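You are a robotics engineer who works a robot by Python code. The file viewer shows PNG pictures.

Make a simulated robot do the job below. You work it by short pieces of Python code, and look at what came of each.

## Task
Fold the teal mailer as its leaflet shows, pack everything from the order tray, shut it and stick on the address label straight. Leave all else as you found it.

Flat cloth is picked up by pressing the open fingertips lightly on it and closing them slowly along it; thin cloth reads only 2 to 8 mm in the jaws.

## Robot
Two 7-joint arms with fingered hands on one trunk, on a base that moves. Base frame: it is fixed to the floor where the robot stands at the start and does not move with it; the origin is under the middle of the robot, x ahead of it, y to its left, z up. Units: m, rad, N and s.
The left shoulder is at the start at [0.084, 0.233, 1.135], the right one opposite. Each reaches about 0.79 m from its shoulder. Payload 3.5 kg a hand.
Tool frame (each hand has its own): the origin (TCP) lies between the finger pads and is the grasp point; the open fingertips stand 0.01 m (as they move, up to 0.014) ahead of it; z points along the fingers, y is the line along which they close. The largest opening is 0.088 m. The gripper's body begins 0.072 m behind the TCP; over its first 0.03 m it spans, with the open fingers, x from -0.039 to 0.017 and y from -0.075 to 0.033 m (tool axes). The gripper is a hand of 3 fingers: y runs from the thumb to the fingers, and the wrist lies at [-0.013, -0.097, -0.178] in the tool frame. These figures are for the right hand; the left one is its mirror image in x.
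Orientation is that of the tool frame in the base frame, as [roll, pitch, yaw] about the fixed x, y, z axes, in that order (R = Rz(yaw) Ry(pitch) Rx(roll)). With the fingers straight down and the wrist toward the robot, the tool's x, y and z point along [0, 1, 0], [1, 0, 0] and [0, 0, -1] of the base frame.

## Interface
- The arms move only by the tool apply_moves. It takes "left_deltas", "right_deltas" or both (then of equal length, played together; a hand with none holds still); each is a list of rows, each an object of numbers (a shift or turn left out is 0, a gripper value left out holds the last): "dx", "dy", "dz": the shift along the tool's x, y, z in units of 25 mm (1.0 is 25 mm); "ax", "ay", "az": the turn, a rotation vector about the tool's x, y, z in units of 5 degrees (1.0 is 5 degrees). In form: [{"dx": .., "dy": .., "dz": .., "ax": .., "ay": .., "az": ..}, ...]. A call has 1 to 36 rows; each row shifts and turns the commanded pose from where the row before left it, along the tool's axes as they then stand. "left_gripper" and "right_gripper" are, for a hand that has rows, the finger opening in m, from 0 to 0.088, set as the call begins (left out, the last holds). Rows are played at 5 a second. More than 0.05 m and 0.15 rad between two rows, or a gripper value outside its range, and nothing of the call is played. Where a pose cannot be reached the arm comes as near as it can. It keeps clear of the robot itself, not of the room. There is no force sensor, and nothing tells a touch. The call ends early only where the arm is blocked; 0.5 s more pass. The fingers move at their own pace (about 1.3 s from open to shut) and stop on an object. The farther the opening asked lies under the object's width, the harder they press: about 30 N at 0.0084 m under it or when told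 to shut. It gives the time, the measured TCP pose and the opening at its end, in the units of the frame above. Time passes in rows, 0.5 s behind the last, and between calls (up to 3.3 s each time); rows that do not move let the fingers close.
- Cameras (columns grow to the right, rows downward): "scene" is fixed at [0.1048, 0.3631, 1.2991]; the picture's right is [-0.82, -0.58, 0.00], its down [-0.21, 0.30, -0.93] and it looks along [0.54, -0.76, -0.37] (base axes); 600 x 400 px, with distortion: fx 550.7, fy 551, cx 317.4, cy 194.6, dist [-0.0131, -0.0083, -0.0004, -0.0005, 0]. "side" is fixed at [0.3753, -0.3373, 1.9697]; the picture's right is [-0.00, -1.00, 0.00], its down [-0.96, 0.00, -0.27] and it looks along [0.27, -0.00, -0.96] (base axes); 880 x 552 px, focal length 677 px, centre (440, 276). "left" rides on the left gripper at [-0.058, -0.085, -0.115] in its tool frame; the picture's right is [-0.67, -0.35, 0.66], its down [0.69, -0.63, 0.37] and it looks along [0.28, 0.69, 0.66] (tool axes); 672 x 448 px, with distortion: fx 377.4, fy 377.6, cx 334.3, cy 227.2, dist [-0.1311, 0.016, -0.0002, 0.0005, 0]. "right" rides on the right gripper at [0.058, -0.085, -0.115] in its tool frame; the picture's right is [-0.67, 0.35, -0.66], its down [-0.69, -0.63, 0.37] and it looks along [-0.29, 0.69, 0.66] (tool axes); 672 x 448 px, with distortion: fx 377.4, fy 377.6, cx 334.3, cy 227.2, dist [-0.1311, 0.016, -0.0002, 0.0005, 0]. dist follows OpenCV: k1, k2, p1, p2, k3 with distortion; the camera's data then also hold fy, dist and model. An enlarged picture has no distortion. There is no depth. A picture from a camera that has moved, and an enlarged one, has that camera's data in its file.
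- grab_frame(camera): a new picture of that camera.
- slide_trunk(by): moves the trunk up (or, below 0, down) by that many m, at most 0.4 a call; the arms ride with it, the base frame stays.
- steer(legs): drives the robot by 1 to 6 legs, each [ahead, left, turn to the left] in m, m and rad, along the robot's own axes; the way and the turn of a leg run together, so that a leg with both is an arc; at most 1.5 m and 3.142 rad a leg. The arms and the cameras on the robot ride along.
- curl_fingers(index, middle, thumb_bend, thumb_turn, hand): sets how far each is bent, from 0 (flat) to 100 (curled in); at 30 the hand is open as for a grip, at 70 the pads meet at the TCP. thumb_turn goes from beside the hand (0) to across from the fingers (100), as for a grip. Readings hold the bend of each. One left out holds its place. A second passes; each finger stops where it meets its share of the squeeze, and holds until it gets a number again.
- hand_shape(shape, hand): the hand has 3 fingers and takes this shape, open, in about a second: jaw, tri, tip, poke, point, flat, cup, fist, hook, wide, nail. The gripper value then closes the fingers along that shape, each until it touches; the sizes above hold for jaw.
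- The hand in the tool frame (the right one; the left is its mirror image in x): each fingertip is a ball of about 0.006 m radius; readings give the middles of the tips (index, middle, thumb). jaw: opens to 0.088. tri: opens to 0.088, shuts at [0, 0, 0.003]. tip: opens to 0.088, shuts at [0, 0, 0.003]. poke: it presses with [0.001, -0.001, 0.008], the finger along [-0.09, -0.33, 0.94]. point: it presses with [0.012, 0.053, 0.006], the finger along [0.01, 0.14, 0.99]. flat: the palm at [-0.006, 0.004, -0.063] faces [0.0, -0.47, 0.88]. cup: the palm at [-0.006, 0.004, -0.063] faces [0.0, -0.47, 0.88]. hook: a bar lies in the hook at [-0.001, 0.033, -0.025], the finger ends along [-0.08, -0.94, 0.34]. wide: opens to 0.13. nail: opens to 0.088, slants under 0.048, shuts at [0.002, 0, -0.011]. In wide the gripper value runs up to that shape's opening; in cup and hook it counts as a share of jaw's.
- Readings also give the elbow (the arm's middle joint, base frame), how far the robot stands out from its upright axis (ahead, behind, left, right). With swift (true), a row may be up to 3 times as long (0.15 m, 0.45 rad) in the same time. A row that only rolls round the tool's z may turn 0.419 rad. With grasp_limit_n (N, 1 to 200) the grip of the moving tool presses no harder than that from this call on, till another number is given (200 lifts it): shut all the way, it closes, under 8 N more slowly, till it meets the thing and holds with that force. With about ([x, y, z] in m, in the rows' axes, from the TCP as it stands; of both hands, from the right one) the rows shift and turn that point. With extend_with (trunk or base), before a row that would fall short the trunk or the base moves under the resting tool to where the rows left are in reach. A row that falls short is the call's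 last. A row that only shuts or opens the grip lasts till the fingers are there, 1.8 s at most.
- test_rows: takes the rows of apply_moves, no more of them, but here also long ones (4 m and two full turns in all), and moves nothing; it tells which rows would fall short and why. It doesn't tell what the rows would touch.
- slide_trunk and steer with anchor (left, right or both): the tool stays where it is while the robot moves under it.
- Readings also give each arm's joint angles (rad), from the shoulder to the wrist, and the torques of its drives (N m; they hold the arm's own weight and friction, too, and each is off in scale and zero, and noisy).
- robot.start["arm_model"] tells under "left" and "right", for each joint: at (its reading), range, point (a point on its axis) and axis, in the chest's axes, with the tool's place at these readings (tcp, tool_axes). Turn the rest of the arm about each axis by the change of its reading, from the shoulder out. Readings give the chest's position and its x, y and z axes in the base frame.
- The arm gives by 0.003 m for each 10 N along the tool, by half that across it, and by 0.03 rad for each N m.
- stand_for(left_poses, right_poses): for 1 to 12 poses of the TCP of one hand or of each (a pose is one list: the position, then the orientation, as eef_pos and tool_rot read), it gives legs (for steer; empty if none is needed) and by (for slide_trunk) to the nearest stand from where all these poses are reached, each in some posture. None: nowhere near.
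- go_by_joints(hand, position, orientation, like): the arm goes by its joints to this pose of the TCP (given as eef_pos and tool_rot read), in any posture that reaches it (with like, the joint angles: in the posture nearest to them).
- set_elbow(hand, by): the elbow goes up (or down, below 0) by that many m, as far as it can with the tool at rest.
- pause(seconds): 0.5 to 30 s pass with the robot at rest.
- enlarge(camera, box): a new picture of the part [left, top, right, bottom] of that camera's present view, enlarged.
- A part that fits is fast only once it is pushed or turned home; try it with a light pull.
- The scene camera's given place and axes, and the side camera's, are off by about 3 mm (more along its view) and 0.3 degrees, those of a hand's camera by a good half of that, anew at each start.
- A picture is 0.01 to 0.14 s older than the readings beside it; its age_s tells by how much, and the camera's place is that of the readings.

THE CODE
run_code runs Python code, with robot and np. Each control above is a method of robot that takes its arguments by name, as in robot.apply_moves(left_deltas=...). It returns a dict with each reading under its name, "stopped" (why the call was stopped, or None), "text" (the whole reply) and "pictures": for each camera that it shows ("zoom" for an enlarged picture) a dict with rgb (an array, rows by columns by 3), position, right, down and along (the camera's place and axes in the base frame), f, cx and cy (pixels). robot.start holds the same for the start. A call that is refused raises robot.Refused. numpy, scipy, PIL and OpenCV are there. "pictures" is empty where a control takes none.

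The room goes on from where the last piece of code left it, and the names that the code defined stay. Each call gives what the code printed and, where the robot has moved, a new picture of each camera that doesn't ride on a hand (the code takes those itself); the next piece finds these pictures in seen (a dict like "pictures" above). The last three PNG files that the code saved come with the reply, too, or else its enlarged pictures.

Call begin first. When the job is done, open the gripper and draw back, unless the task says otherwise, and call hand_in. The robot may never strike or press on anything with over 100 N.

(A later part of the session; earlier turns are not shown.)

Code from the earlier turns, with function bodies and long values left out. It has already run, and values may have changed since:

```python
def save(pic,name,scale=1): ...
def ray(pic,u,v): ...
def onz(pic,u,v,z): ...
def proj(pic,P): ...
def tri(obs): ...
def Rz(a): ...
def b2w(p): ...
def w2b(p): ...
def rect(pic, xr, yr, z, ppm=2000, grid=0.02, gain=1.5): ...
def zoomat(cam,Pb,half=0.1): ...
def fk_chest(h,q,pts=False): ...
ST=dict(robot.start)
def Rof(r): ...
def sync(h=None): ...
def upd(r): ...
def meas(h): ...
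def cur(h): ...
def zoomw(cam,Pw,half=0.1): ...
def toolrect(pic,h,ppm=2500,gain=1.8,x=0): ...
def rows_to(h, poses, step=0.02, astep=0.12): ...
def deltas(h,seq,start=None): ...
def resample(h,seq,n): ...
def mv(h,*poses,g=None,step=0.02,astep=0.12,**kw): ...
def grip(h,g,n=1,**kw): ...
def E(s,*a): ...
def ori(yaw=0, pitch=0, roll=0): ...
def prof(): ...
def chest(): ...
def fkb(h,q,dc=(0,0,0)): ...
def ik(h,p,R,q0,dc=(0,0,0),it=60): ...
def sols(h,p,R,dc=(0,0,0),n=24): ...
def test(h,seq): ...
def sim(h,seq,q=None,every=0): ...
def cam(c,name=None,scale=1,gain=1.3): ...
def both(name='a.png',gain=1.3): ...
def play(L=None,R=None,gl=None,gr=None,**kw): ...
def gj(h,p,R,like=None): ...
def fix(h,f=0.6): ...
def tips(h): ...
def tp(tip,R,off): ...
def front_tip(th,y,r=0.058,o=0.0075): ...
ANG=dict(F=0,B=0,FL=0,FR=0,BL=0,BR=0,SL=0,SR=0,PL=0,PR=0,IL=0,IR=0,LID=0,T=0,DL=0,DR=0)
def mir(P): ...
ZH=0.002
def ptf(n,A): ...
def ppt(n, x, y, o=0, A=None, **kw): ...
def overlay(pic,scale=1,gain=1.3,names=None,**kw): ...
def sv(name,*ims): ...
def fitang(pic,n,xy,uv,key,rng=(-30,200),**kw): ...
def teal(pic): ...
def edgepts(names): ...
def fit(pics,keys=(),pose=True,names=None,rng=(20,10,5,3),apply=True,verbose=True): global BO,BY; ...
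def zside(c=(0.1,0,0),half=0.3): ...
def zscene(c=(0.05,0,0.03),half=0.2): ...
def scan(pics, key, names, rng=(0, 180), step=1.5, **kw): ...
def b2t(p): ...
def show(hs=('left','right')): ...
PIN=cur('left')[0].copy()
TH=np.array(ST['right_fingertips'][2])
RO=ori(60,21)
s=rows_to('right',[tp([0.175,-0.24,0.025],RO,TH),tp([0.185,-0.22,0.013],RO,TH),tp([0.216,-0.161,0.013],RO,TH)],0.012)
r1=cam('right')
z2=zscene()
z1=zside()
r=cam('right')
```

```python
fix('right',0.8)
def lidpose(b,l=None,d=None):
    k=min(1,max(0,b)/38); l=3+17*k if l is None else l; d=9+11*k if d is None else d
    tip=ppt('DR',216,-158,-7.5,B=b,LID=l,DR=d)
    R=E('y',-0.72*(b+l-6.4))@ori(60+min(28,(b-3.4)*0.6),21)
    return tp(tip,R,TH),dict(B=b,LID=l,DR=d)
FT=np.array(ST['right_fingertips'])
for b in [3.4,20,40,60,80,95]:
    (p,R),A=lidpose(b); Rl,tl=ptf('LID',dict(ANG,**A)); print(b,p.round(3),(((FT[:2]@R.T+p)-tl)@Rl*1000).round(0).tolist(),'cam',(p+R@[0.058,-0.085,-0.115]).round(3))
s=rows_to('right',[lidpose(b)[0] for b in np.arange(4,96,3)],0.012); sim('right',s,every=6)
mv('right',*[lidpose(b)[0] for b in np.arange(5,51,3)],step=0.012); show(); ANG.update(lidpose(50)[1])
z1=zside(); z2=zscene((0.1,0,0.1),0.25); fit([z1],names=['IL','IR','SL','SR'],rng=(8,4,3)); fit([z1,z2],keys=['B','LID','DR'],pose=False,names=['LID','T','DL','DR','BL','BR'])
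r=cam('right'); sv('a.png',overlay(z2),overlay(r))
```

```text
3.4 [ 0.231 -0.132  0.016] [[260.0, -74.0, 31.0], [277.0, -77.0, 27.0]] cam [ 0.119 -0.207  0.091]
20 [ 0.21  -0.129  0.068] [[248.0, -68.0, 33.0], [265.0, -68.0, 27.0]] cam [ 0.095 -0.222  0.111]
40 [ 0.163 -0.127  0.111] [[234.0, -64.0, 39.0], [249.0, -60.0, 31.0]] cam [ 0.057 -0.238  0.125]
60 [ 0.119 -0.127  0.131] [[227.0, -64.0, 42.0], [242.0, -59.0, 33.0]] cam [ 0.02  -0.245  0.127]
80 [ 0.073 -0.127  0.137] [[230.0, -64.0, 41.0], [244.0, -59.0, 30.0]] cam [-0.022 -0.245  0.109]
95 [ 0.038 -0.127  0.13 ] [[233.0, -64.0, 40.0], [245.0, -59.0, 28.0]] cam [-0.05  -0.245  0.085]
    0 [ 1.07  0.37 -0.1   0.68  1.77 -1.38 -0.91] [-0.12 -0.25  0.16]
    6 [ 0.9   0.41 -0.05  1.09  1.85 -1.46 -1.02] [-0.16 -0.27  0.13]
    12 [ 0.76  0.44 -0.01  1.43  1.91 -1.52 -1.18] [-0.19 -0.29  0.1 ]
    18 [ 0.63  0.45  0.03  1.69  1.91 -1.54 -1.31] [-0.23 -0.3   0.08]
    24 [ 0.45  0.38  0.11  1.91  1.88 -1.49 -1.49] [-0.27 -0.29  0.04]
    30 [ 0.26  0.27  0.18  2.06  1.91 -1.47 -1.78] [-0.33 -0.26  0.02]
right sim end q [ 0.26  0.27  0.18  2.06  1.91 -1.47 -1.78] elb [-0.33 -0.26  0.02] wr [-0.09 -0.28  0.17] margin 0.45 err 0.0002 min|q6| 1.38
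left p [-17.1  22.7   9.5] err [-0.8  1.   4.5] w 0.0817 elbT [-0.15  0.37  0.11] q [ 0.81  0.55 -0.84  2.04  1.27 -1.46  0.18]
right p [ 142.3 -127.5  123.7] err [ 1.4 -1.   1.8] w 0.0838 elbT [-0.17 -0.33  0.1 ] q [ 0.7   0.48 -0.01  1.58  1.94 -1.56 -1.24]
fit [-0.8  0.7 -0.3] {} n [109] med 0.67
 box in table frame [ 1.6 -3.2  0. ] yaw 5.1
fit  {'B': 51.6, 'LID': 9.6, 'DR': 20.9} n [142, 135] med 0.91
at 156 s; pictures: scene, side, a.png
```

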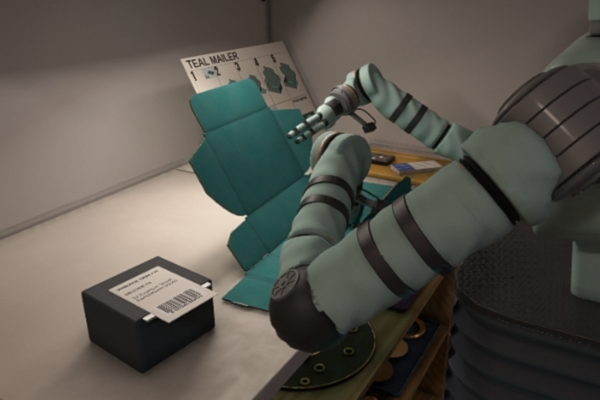

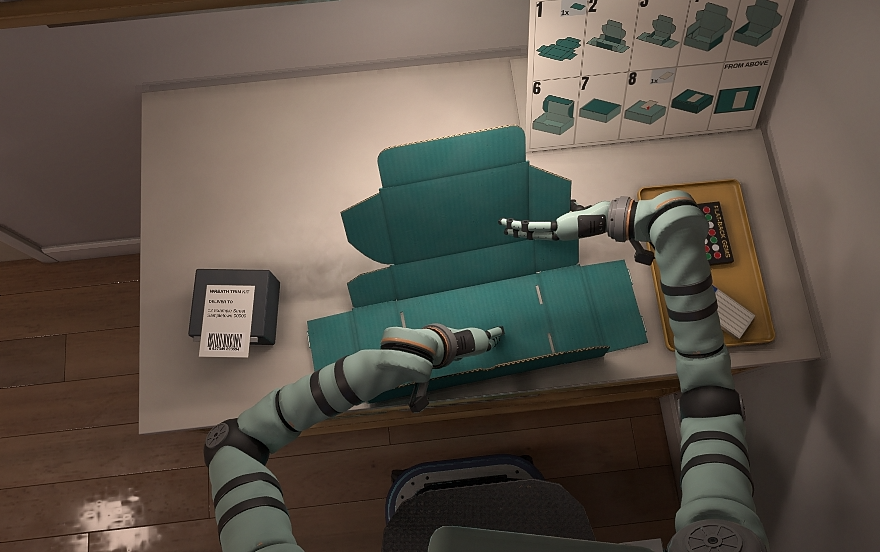

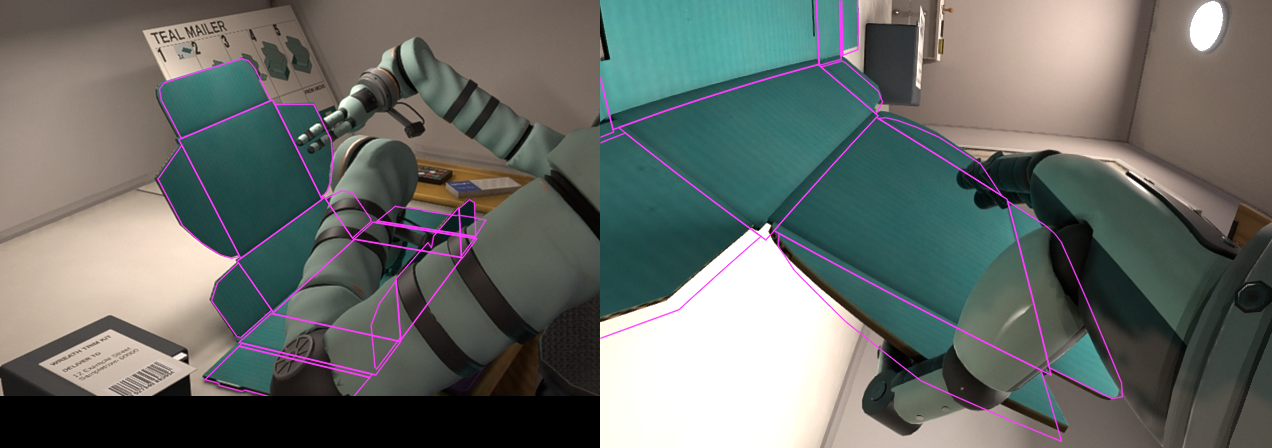

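```python
def inpanel(n,P,**kw):
    R,t=ptf(n,dict(ANG,**kw)); return (((np.array(P)-t)@R-[0,0,ZH])*1000).round(1)
fit([r],keys=['DR'],pose=False,names=['DR'],rng=(12,6,3)); print(inpanel('DR',tips('right')[2]))
def lidpose(b,l=11,d=30):
    tip=ppt('DR',220,-160,-7.5,B=b,LID=l,DR=d)
    R=E('y',-46-0.72*(b-51))@ori(88,18)
    return tp(tip,R,TH),dict(B=b,LID=l,DR=d)
print(lidpose(52)[0][0],cur('right')[0])
mv('right',*[lidpose(b)[0] for b in np.arange(54,76,3)],step=0.012); ANG.update(lidpose(75)[1])
r=cam('right'); z1=zside(); z2=zscene((0.1,0,0.1),0.25); fit([z1,z2,r],keys=['B','LID','DR'],pose=False,names=['LID','T','DL','DR','BL','BR']); print(inpanel('DR',tips('right')[2]))
sv('a.png',overlay(z2),overlay(r)); show()
```

```text
fit  {'DR': 27.3} n [26] med 1.11
[ 216.1 -159.7   -8.6]
[ 0.1415 -0.1261  0.1278] [ 0.1422 -0.1265  0.1219]
fit  {'B': 75.6, 'LID': 7.8, 'DR': 31.1} n [140, 136, 72] med 0.94
[ 220.1 -163.    -7.6]
left p [-16.4  21.8   9.7] err [-0.9  0.9  4.7] w 0.0765 elbT [-0.16  0.37  0.11] q [ 0.81  0.55 -0.85  2.03  1.27 -1.46  0.18]
right p [  87.2 -128.8  143.5] err [-0.3 -2.7  1.5] w 0.0837 elbT [-0.24 -0.33  0.05] q [ 0.46  0.41  0.09  1.97  1.79 -1.45 -1.39]
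at 161 s; pictures: scene, side, a.png
```

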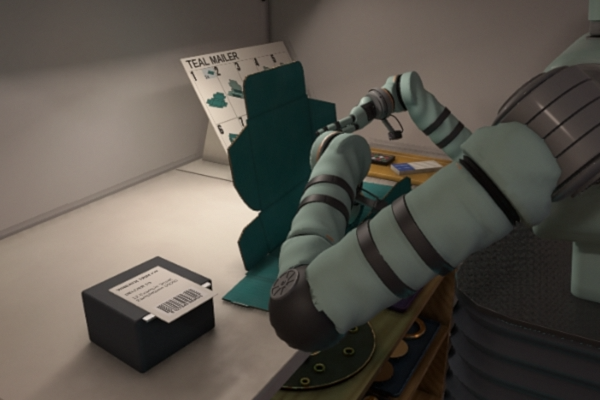

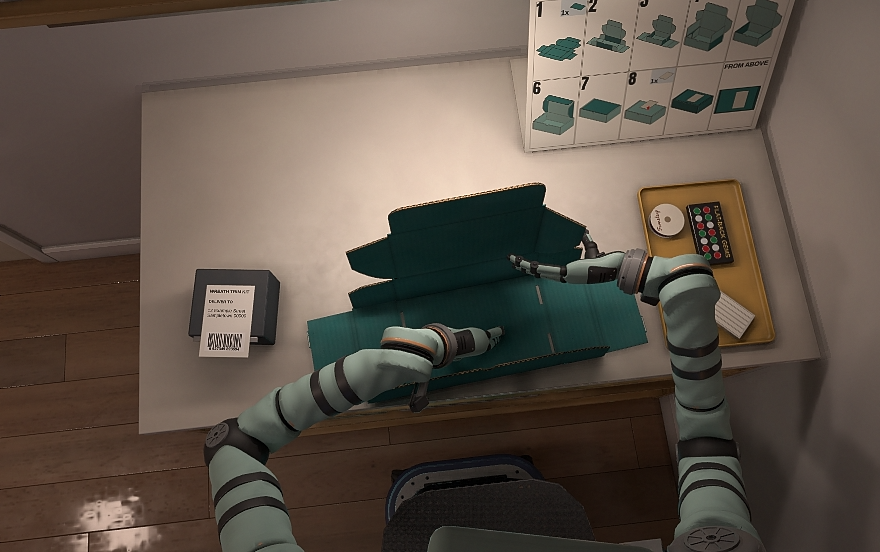

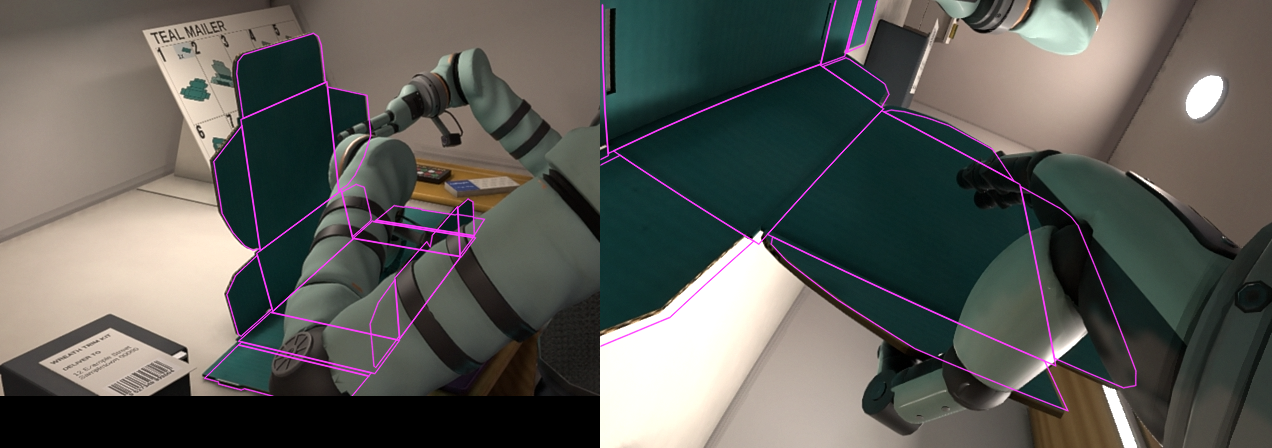

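```python
def lidpose(b,l=9,d=31):
    tip=ppt('DR',220,-160,-7.0,B=b,LID=l,DR=d)
    R=E('y',-46-0.72*(b-51))@ori(88,18)
    return tp(tip,R,TH),dict(B=b,LID=l,DR=d)
mv('right',*[lidpose(b)[0] for b in np.arange(78,106,3)],step=0.012); ANG.update(lidpose(104)[1])
r=cam('right'); z1=zside(); z2=zscene((0.1,0,0.1),0.25); fit([z1,z2,r],keys=['B','LID','DR'],pose=False,names=['LID','T','DL','DR','BL','BR']); print(inpanel('DR',tips('right')[2]))
sv('a.png',overlay(z2),overlay(r)); show()
upd(robot.pause(seconds=2))
mv('right',*[lidpose(105-38*k,9-9*k,31-31*k)[0] for k in np.linspace(0.1,1,10)],step=0.012)
ANG.update(B=66,LID=0,DR=2)
r=cam('right'); z1=zside(); z2=zscene((0.1,0,0.1),0.25); fit([z1,z2,r],keys=['B','LID','DR'],pose=False,names=['LID','T','DL','DR','BL','BR']); print(inpanel('DR',tips('right')[2]))
sv('b.png',overlay(z2),overlay(r)); show()
```

```text
fit  {'B': 104.0, 'LID': 7.4, 'DR': 34.0} n [170, 135, 78] med 0.93
[ 222.5 -161.1   -7.6]
left p [-16.6  21.6   9.7] err [-1.   0.8  4.7] w 0.0767 elbT [-0.15  0.37  0.11] q [ 0.81  0.55 -0.85  2.03  1.27 -1.46  0.18]
right p [  17.2 -126.2  132.3] err [-0.  -0.6  4. ] w 0.0837 elbT [-0.34 -0.28  0.  ] q [ 0.14  0.22  0.18  2.18  1.87 -1.38 -1.94]
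fit  {'B': 65.7, 'LID': -1.4, 'DR': 16.7} n [144, 138, 80] med 1.11
[ 222.8 -159.3  -15.7]
left p [-17.4  19.7  10.3] err [-1.8 -1.1  5.3] w 0.0752 elbT [-0.16  0.37  0.11] q [ 0.8   0.55 -0.84  2.04  1.26 -1.45  0.18]
right p [ 143.  -131.6  131.9] err [ 0.3 -2.8  2.6] w 0.0833 elbT [-0.19 -0.32  0.08] q [ 0.63  0.45  0.02  1.69  1.83 -1.44 -1.42]
at 174 s; pictures: scene, side, a.png, b.png
```

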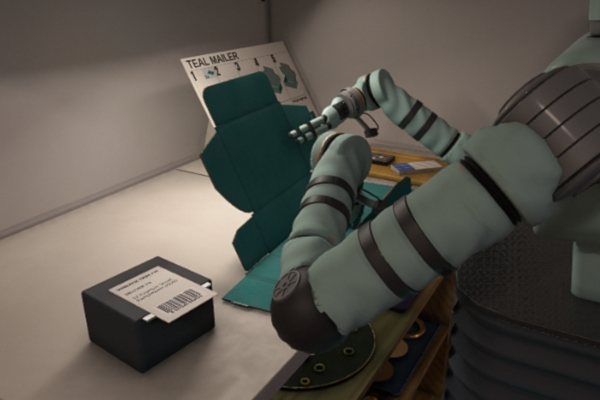

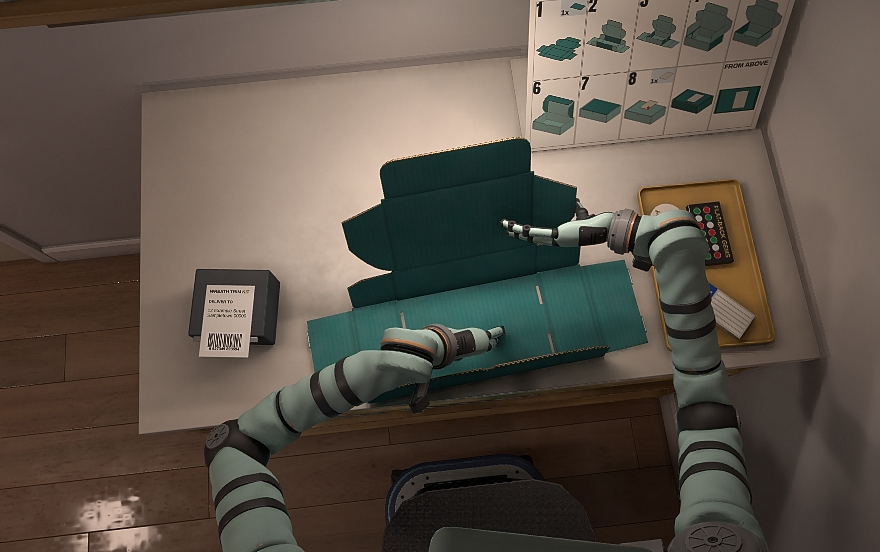

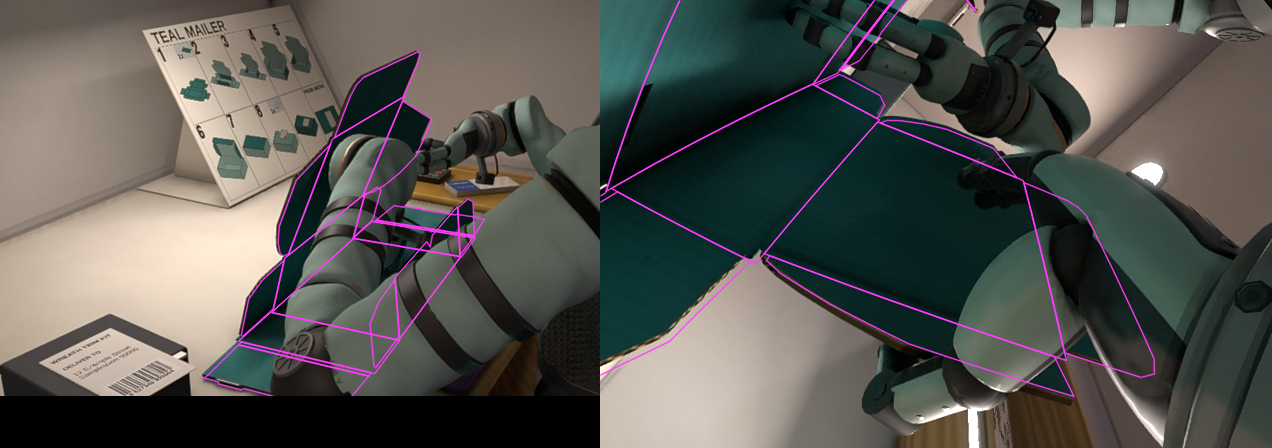

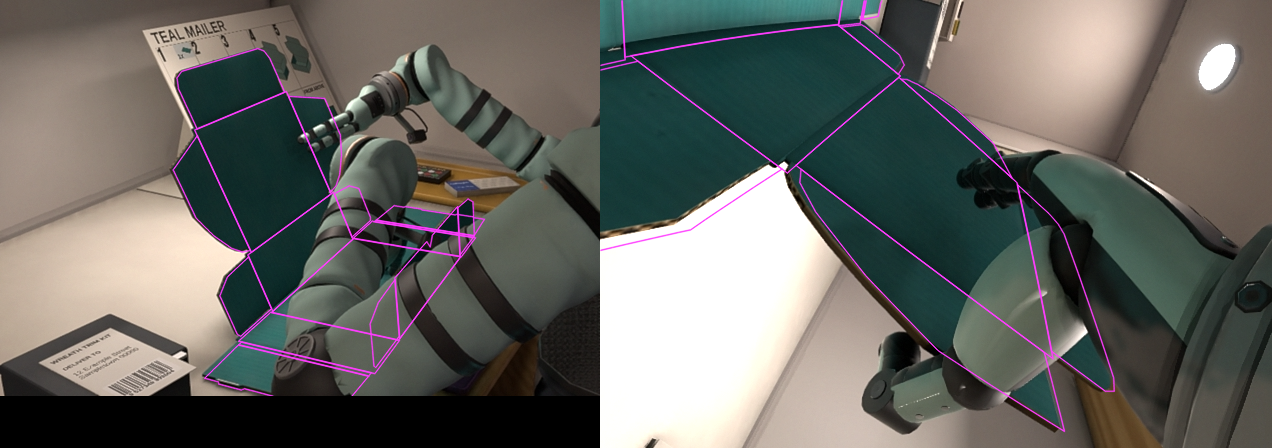

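```python
p,R=cur('left'); mv('left',(p+[0,0,0.02],R),([0.0,0.02,0.10],ori(-88,0,10))); fix('left',0.8)
RL=ori(-93.5,0,38); FTL=np.array([[-0.0047,0.0485,0.002],[0.0083,0.0502,0.0028],[-0.0002,-0.0503,0.0008]])
print((FTL@RL.T).round(4))
PS=np.array([-0.0925,-0.05,0.0125])
s=rows_to('left',[([-0.11,-0.03,0.10],RL),([-0.11,-0.05,0.03],RL)]); sim('left',s,every=3); test('left',s)
play(L=s); fix('left'); show()
z1=zside(); l=cam('left'); fit([z1],names=['IL','IR','SL','SR'],rng=(8,4,3)); sv('a.png',overlay(l),overlay(z1))
```

```text
[[-0.0054 -0.0483 -0.0045]
 [ 0.0052 -0.0506  0.0029]
 [ 0.0034  0.0502 -0.0008]]
    0 [ 1.03  0.57 -0.8   2.1   1.48 -1.62  0.39] [-0.08  0.37  0.16]
    3 [ 1.02  0.49 -0.94  2.29  1.21 -1.73  0.55] [-0.08  0.35  0.15]
    6 [ 1.03  0.35 -1.13  2.4   0.96 -1.94  0.69] [-0.09  0.31  0.13]
    9 [ 0.95  0.35 -1.26  2.29  0.73 -1.75  0.61] [-0.1   0.31  0.11]
left sim end q [ 0.94  0.34 -1.3   2.25  0.66 -1.69  0.6 ] elb [-0.11  0.31  0.11] wr [-0.2   0.05  0.18] margin 0.11 err 0.0000 min|q6| 1.62
every row is in reach
left fingertips at the last pose, as now bent (base frame): [[0.496, -0.516, 0.887], [0.508, -0.516, 0.894], [0.486, -0.418, 0.89]]
left p [-112.   -49.6   29.5] err [-0.8  0.2 -0.2] w 0.0877 elbT [-0.13  0.3   0.1 ] q [ 0.94  0.34 -1.3   2.27  0.67 -1.71  0.62]
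right p [ 143.2 -131.5  130.3] err [ 0.5 -2.8  1. ] w 0.0832 elbT [-0.19 -0.32  0.07] q [ 0.63  0.45  0.02  1.69  1.83 -1.44 -1.42]
fit [ 0.5 -1.3  0.3] {} n [127] med 1.28
 box in table frame [ 2.2 -4.4  0. ] yaw 5.4
at 181 s; pictures: scene, side, a.png
```

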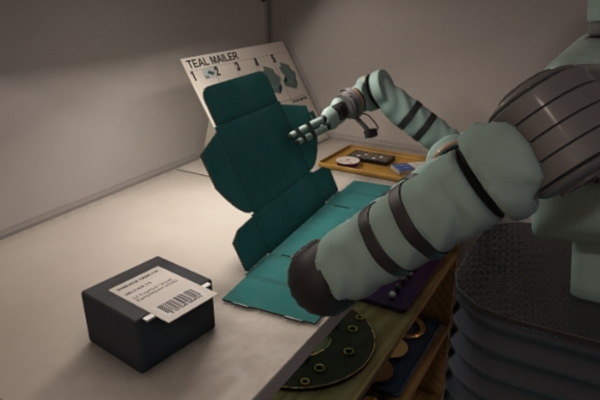

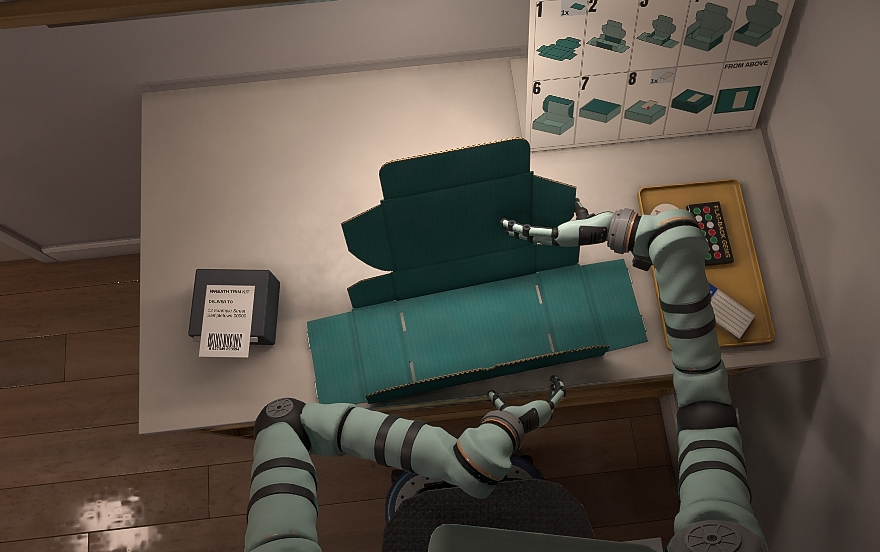

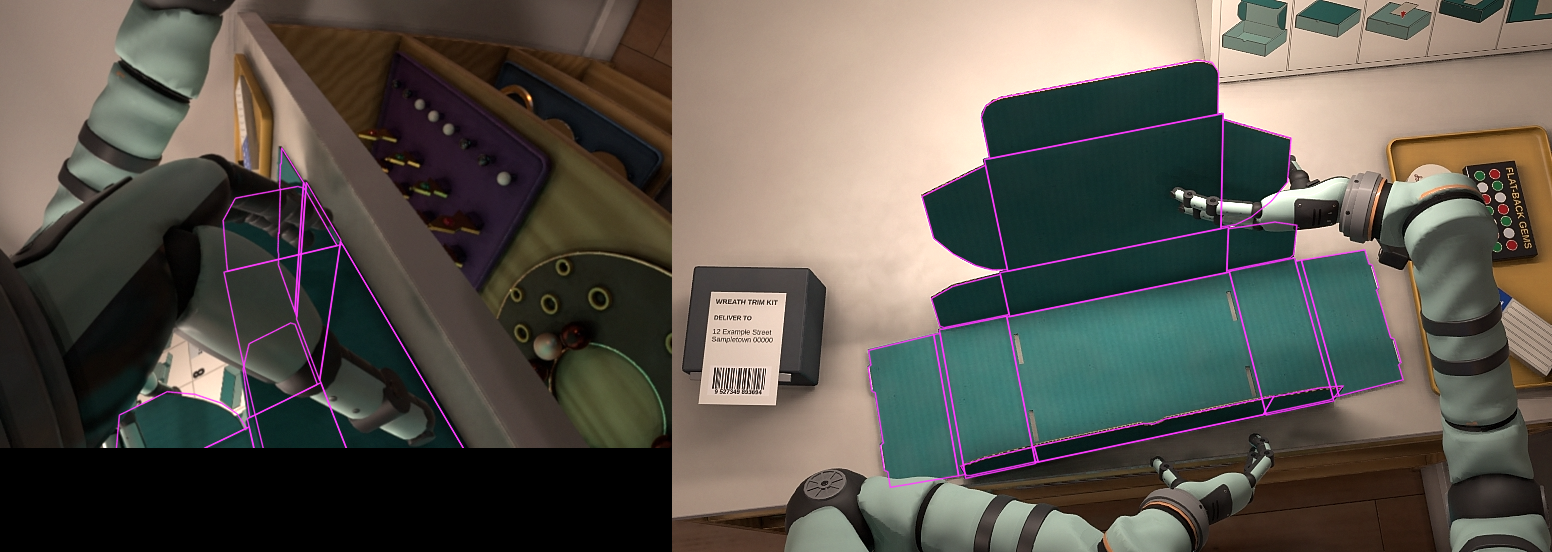

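```python
upd(robot.set_elbow(hand='left',by=0.04))
mv('left',([-0.10,-0.05,0.0135],RL),([-0.0915,-0.05,0.0135],RL),step=0.006); show(['left']); print(tips('left'))
def lidpose(b):
    k=np.clip((b-66)/38,0,1); l=-1+9*k; d=17+20*k
    tip=ppt('DR',221,-159,-7.0,B=b,LID=l,DR=d)
    R=E('y',-57-0.55*(b-66))@ori(88,18)
    return tp(tip,R,TH),dict(B=b,LID=l,DR=d)
for b in [66,90,105,120,128,132]:
    (p,R),A=lidpose(b); print(b,p.round(3),(FT[:2]@R.T+p).round(3).tolist(),'cam',(p+R@[0.058,-0.085,-0.115]).round(3))
s=rows_to('right',[lidpose(b)[0] for b in np.arange(66,131,3)],0.012); sim('right',s,every=5)
fix('right',0.5)
mv('right',*[lidpose(b)[0] for b in np.arange(66,106,3)],step=0.012); ANG.update(lidpose(105)[1])
r=cam('right'); z1=zside(); z2=zscene((0.1,0,0.1),0.25); fit([z1],names=['IL','IR','SL','SR'],rng=(8,4,3)); fit([z1,z2,r],keys=['B','LID','DR'],pose=False,names=['LID','T','DL','DR','BL','BR']); print(inpanel('DR',tips('right')[2]))
sv('a.png',overlay(z2),overlay(r)); show()
```

```text
left p [-91.1 -47.5  13.2] err [ 0.4  2.5 -0.3] w 0.0877 elbT [-0.1   0.31  0.15] q [ 1.11  0.41 -1.42  2.2   0.65 -1.54  0.72]
[[-0.0973 -0.0967  0.0083]
 [-0.0849 -0.0973  0.0162]
 [-0.0876  0.0022  0.0122]]
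66 [ 0.134 -0.128  0.134] [[0.106, -0.064, 0.146], [0.117, -0.058, 0.16]] cam [ 0.03  -0.242  0.128]
90 [ 0.058 -0.125  0.143] [[0.028, -0.061, 0.148], [0.036, -0.056, 0.164]] cam [-0.041 -0.239  0.113]
105 [ 0.014 -0.123  0.128] [[-0.016, -0.059, 0.129], [-0.011, -0.053, 0.145]] cam [-0.08  -0.237  0.084]
120 [-0.016 -0.123  0.107] [[-0.046, -0.059, 0.103], [-0.043, -0.053, 0.12]] cam [-0.103 -0.237  0.05 ]
128 [-0.03  -0.123  0.093] [[-0.059, -0.059, 0.087], [-0.058, -0.053, 0.104]] cam [-0.111 -0.237  0.029]
132 [-0.036 -0.123  0.085] [[-0.065, -0.059, 0.078], [-0.064, -0.053, 0.095]] cam [-0.115 -0.237  0.018]
    0 [ 0.62  0.45  0.02  1.71  1.83 -1.44 -1.39] [-0.23 -0.3   0.08]
    5 [ 0.46  0.43  0.07  1.95  1.8  -1.4  -1.46] [-0.27 -0.3   0.05]
    10 [ 0.27  0.35  0.12  2.13  1.8  -1.36 -1.63] [-0.33 -0.28  0.02]
    15 [ 0.09  0.25  0.15  2.21  1.86 -1.35 -1.91] [-0.38 -0.25  0.01]
    20 [-0.05  0.14  0.17  2.2   1.97 -1.38 -2.23] [-0.43 -0.22  0.  ]
right sim end q [-0.08  0.12  0.17  2.18  2.   -1.39 -2.3 ] elb [-0.44 -0.21  0.  ] wr [-0.17 -0.27  0.09] margin 0.30 err 0.0002 min|q6| 1.35
fit [1.4 3.2 0.7] {} n [113] med 0.23
 box in table frame [ 3.4 -1.2  0. ] yaw 6.1
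fit  {'B': 108.4, 'LID': 5.7, 'DR': 33.9} n [128, 131, 70] med 1.06
[ 224.3 -160.    -9.4]
left p [-93.  -52.1  14.2] err [ 0.6 -0.   0.7] w 0.0879 elbT [-0.1   0.3   0.15] q [ 1.11  0.41 -1.42  2.2   0.64 -1.54  0.72]
right p [  11.6 -127.   130.5] err [ 0.2 -1.2  2.3] w 0.0833 elbT [-0.33 -0.3   0.01] q [ 0.16  0.28  0.14  2.2   1.82 -1.37 -1.77]
at 186 s; pictures: scene, side, a.png
```

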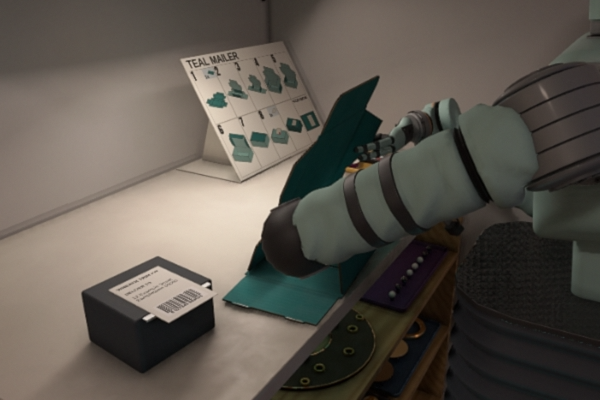

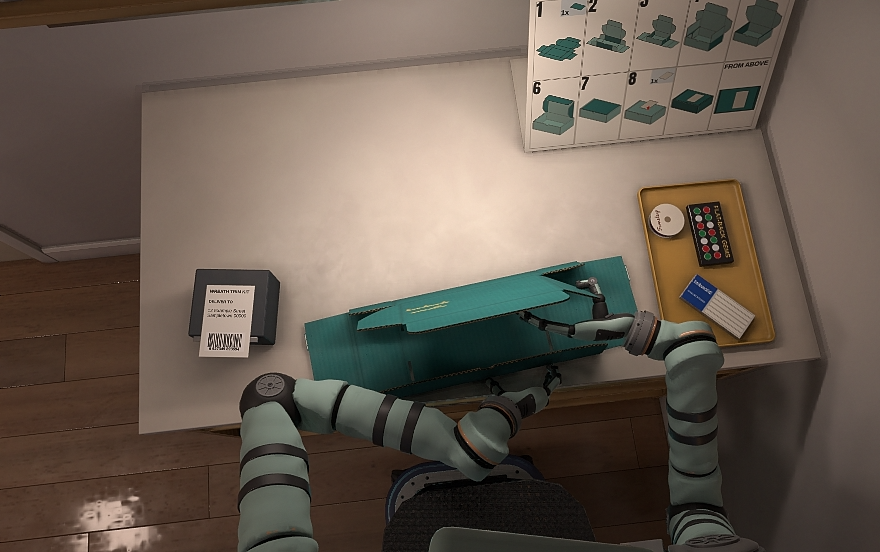

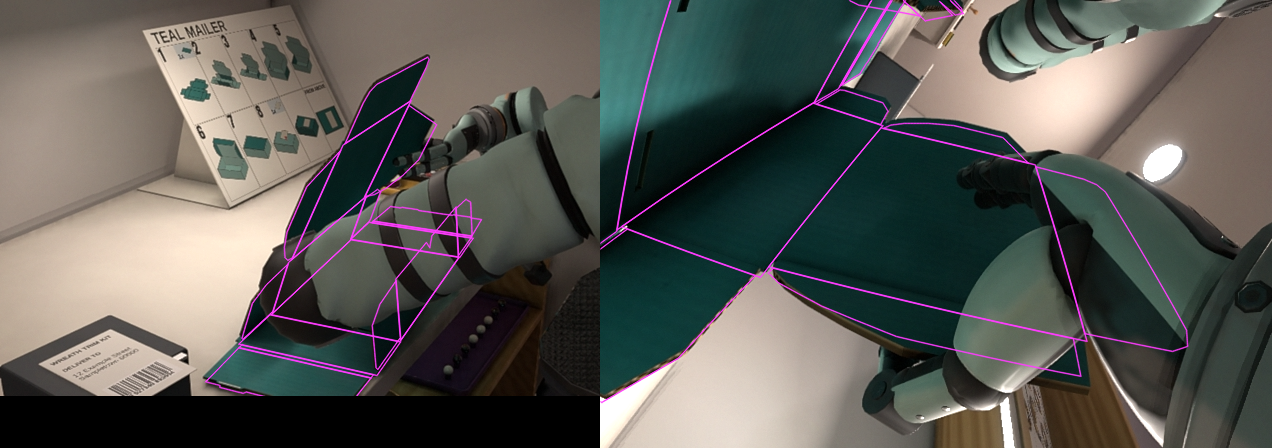

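```python
def lidpose(b,k=None):
    k=np.clip((b-66)/38,0,1) if k is None else k; l=-1+7*k; d=17+20*k
    tip=ppt('DR',223,-159,-8.0,B=b,LID=l,DR=d)
    R=E('y',-np.interp(b,[66,106,127],[-(-57),78.5,83]))@ori(88,18)
    return tp(tip,R,TH),dict(B=b,LID=l,DR=d)
mv('right',*[lidpose(b)[0] for b in np.arange(110,125,2)],step=0.008); ANG.update(lidpose(124)[1])
r=cam('right'); z1=zside((0,0,0.05),0.25); z2=zscene((0.0,0,0.1),0.25); fit([z1],names=['IL','IR','SL','SR'],rng=(8,4,3)); fit([z1,z2,r],keys=['B','LID','DR'],pose=False,names=['LID','T','DL','DR','BL','BR']); print(inpanel('DR',tips('right')[2]))
sv('a.png',overlay(z1),overlay(r)); show()
```

```text
fit [0.5 2.8 0.3] {} n [101] med 0.29
 box in table frame [3.5 1.7 0. ] yaw 6.3
fit  {'B': 124.9, 'LID': 6.9, 'DR': 26.3} n [117, 104, 51] med 1.64
[ 225.6 -159.6   -4.6]
left p [-93.6 -54.4  14.4] err [ 0.7 -0.   0.9] w 0.0875 elbT [-0.1   0.3   0.15] q [ 1.11  0.41 -1.42  2.19  0.64 -1.54  0.72]
right p [ -22.8 -125.9  105.7] err [ 0.5 -0.1  1.7] w 0.0833 elbT [-0.38 -0.28  0.  ] q [ 0.    0.22  0.15  2.24  1.89 -1.37 -1.98]
at 188 s; pictures: scene, side, a.png
```

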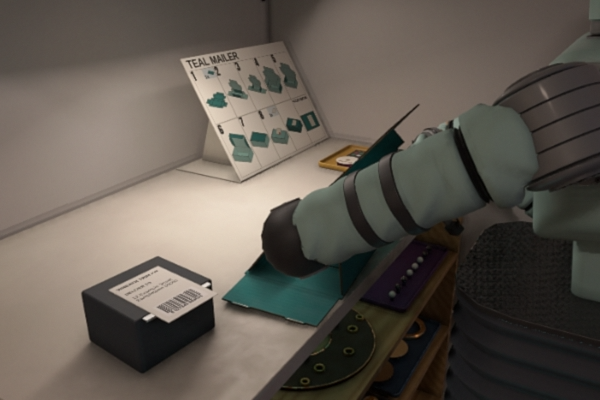

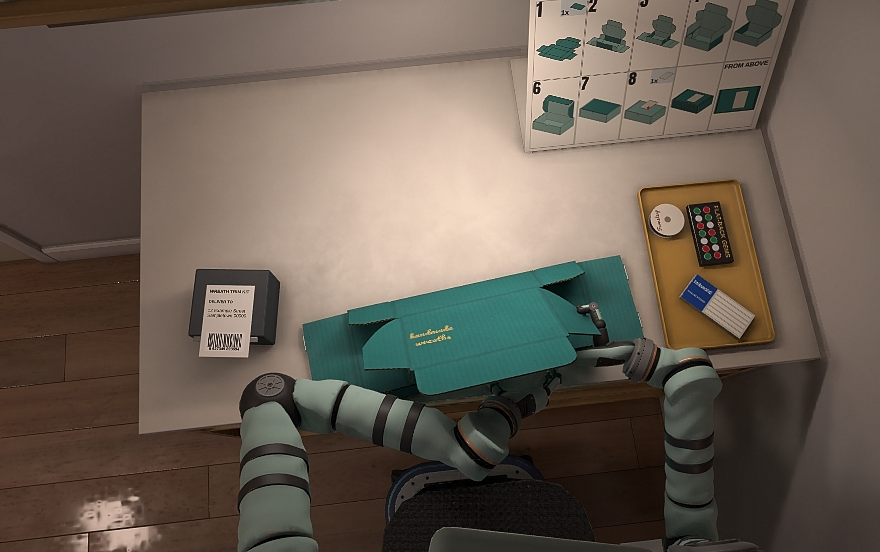

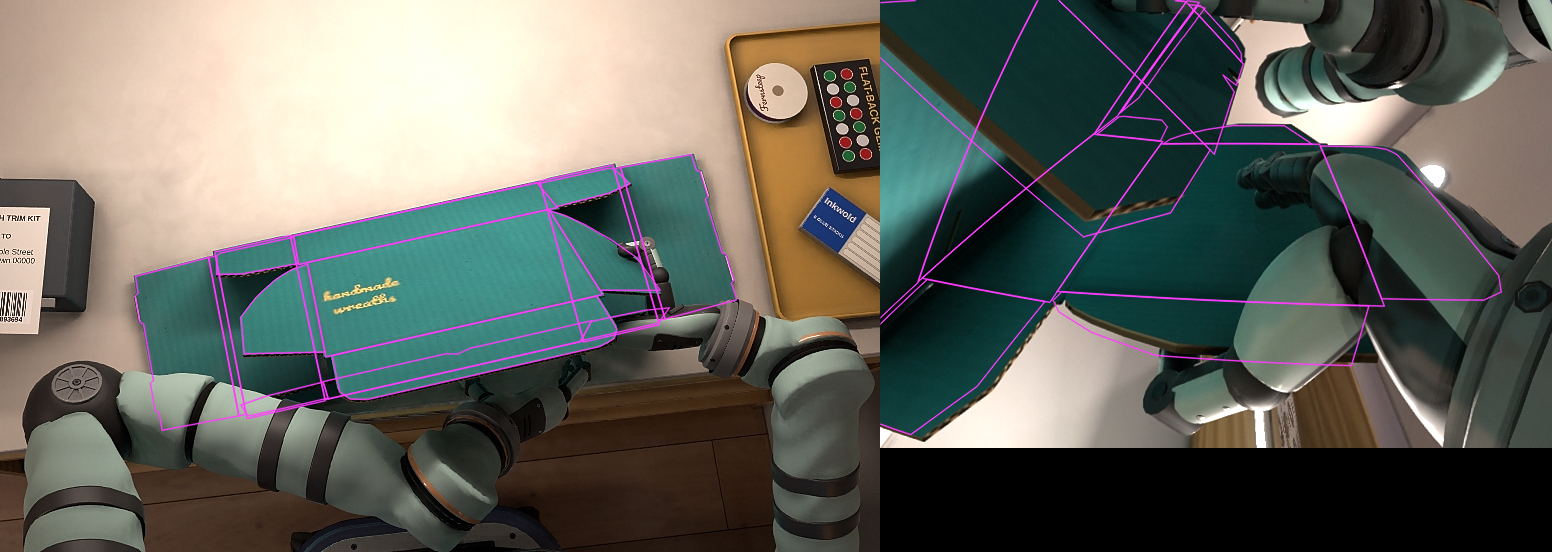

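```python
upd(robot.pause(seconds=2))
mv('right',*[lidpose(124-44*k,1-k)[0] for k in np.linspace(0.1,1,10)],step=0.012)
ANG.update(B=88,LID=0,DR=17)
r=cam('right'); z1=zside(); z2=zscene((0.05,0,0.12),0.25); fit([z1],names=['IL','IR','SL','SR'],rng=(8,4,3)); fit([z1,z2,r],keys=['B','LID','DR'],pose=False,names=['LID','T','DL','DR','BL','BR']); print(inpanel('DR',tips('right')[2]))
sv('b.png',overlay(z2),overlay(r)); show()
```

```text
fit [-0.3  3.8  0.4] {} n [88] med 0.62
 box in table frame [2.8 5.4 0. ] yaw 6.8
fit  {'B': 85.7, 'LID': 1.5, 'DR': 19.5} n [133, 170, 66] med 1.25
[ 224.8 -157.3  -26.5]
left p [-93.3 -57.4  14.1] err [1.1 0.1 0.6] w 0.088 elbT [-0.1   0.3   0.15] q [ 1.11  0.41 -1.42  2.2   0.64 -1.54  0.72]
right p [ 100.1 -133.9  147.1] err [-0.6 -1.2  1.8] w 0.0832 elbT [-0.22 -0.33  0.06] q [ 0.52  0.43  0.05  1.89  1.81 -1.4  -1.46]
at 195 s; pictures: scene, side, b.png
```

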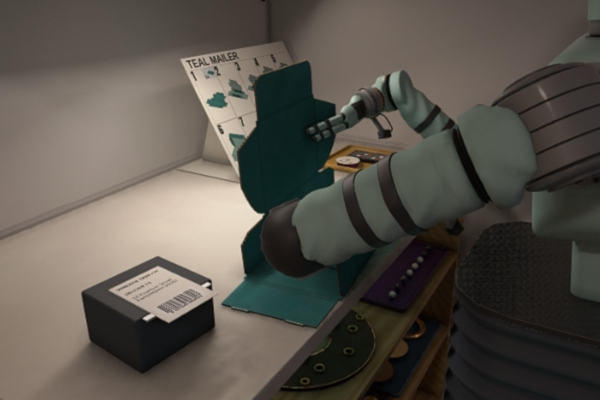

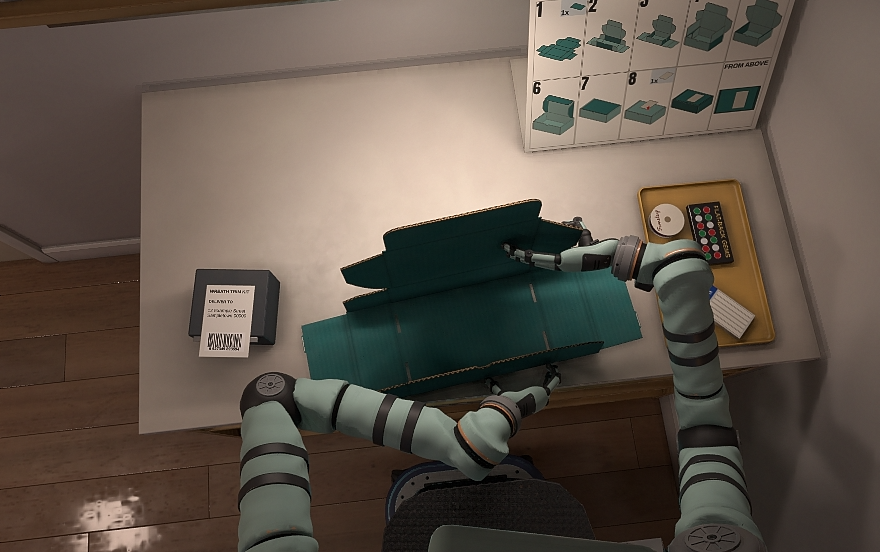

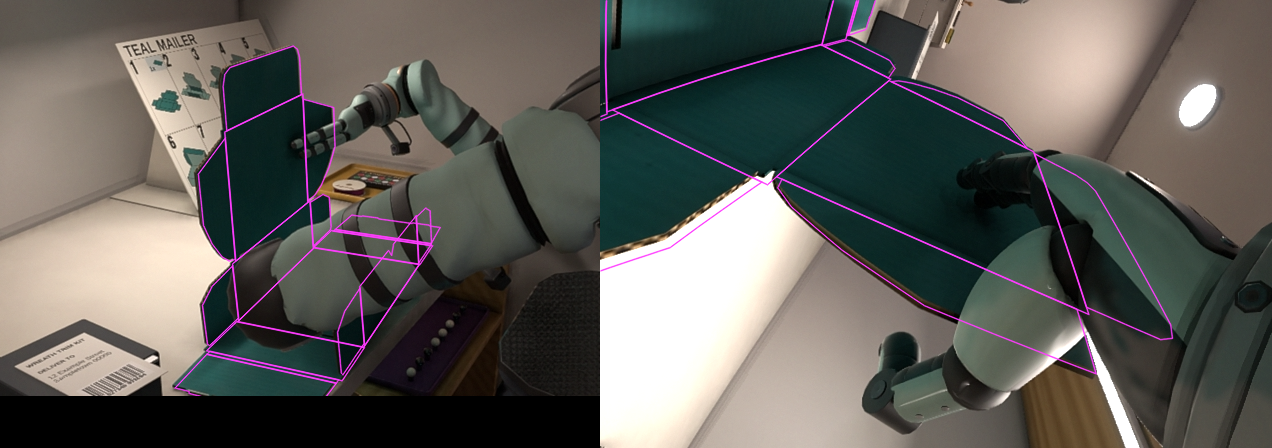

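```python
print([inpanel('LID',t) for t in tips('right')])
p,R=cur('right'); mv('right',(p+[-0.012,0,0],R),(p+[-0.014,-0.05,0],R),(p+[-0.06,-0.10,0.01],R),step=0.012)
p,R=cur('left'); mv('left',(p+[-0.02,0,0.01],R),(p+[-0.02,0.06,0.11],ori(-90,0,20)),([-0.04,0.2,0.17],ori(-70,0,0)))
r=cam('right');l=cam('left'); z1=zside(); z2=zscene((0.05,0,0.12),0.25); fit([z1],names=['IL','IR','SL','SR'],rng=(8,4,3)); fit([z1,z2,r,l],keys=['B','LID','DR','F'],pose=False,names=['LID','T','DL','DR','BL','BR','F','FL','FR'])
sv('b.png',overlay(l),overlay(r)); show()
```

```text
[array([231.7, -69.7,  17.1]), array([246.7, -64.2,   8.6]), array([ 224.8, -163.5,   -9.9])]
fit [ 0.4  0.1 -0.3] {} n [115] med 0.91
 box in table frame [3.2 5.6 0. ] yaw 6.5
fit  {'B': 87.0, 'LID': -0.1, 'DR': 14.4, 'F': 96.2} n [269, 47, 72, 251] med 1.05
left p [-41.4 201.4 172. ] err [-0.1  1.7  2. ] w 0.088 elbT [-0.22  0.53  0.24] q [ 0.74  1.23 -0.27  2.38  2.06 -1.58  0.55]
right p [  40.8 -233.   155.7] err [-0.6 -0.4  0.4] w 0.0832 elbT [-0.28 -0.39  0.07] q [ 0.34  0.63  0.26  1.94  2.15 -1.51 -1.51]
at 202 s; pictures: scene, side, b.png
```

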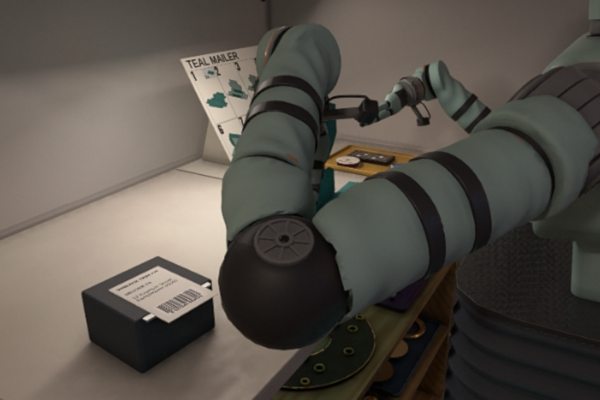

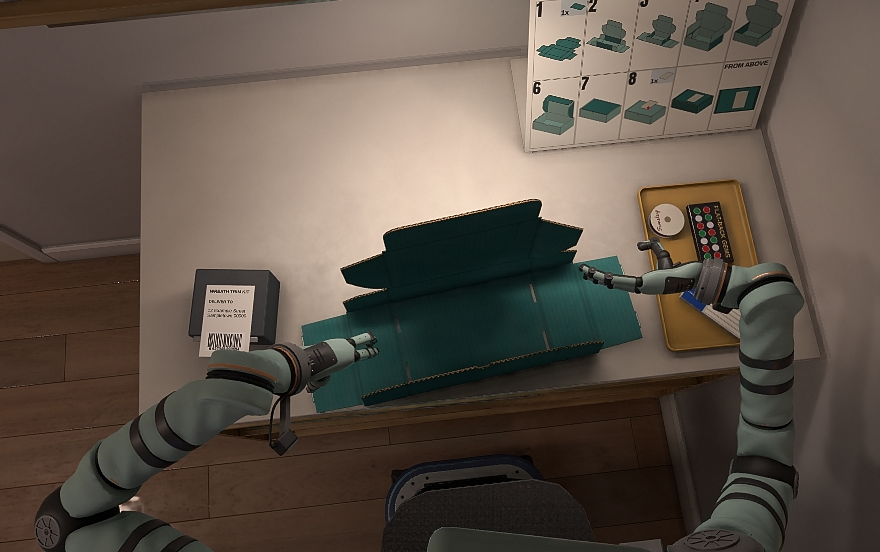

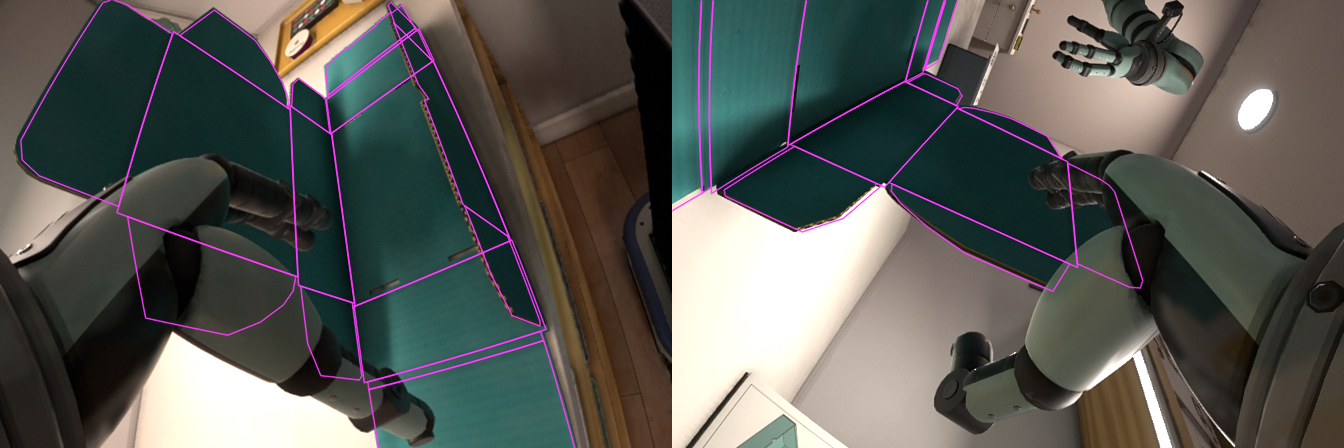

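```python
upd(robot.hand_shape(shape='jaw',hand='right')); grip('right',0.05)
def flapR(n,tau,beta=0,**kw):
    # tool z in the flap plane toward its hinge, tilted toward the lid's foot by tau; fingers on the outer face
    A=dict(ANG,**kw); A[n]=A[n]+beta; R,t=ptf(n,A); sg=1 if n.endswith('R') else -1
    z=R@np.array([-np.sin(np.radians(tau)),sg*np.cos(np.radians(tau)),0]); y=R@np.array([0,0,-1.]); return np.c_[np.cross(y,z),y,z]
def drpose(d,beta=0,back=0):
    R=flapR('DR',30,beta,DR=d); return (ppt('DR',250,-133,0,DR=d)-back*R[:,2],R)
s=rows_to('right',[drpose(15,0,0.09),drpose(15,0,0)]+[drpose(d,-10) for d in range(10,-46,-5)]); sim('right',s,every=5); test('right',s)
sl=rows_to('left',[([-0.005,0.06,0.11],ori(-88,0,6)),([-0.005,0.035,0.03],ori(-88,0,6))]); sim('left',sl)
```

```text
0 [ 0.34  0.63  0.25  1.93  2.13 -1.47 -1.42] [-0.33 -0.36  0.07]
    5 [ 0.35  0.7   0.2   1.97  1.99 -1.24 -0.84] [-0.33 -0.37  0.09]
    10 [ 0.37  0.8   0.13  2.    1.82 -1.08 -0.15] [-0.32 -0.4   0.11]
    15 [ 0.42  0.92  0.05  2.01  1.68 -1.04  0.61] [-0.32 -0.42  0.14]
    20 [ 0.5   1.03 -0.03  2.    1.67 -1.1   1.32] [-0.31 -0.43  0.17]
    25 [ 0.57  0.9  -0.21  2.04  1.42 -1.1   1.58] [-0.28 -0.41  0.14]
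    30 [ 0.7   0.86 -0.27  1.75  1.93 -1.16  1.03] [-0.24 -0.39  0.15]
    35 [ 0.94  0.74 -0.35  1.27  2.45 -1.64  0.67] [-0.18 -0.35  0.18]
    40 [ 1.32  0.5  -0.4   0.51  2.84 -2.42  0.59] [-0.1  -0.27  0.24]
right sim end q [ 1.32  0.5  -0.4   0.51  2.84 -2.42  0.59] elb [-0.1  -0.27  0.24] wr [ 0.18 -0.3   0.25] margin 0.02 err 0.0002 min|q6| 1.04
every row is in reach
right fingertips at the last pose, as now bent (base frame): [[0.726, -0.46, 1.035], [0.733, -0.463, 1.023], [0.705, -0.519, 1.033]]
left sim end q [ 0.82  0.56 -0.73  1.97  1.48 -1.55  0.19] elb [-0.11  0.39  0.12] wr [-0.01  0.13  0.21] margin 0.16 err 0.0000 min|q6| 1.55
at 205 s; pictures: scene, side
```

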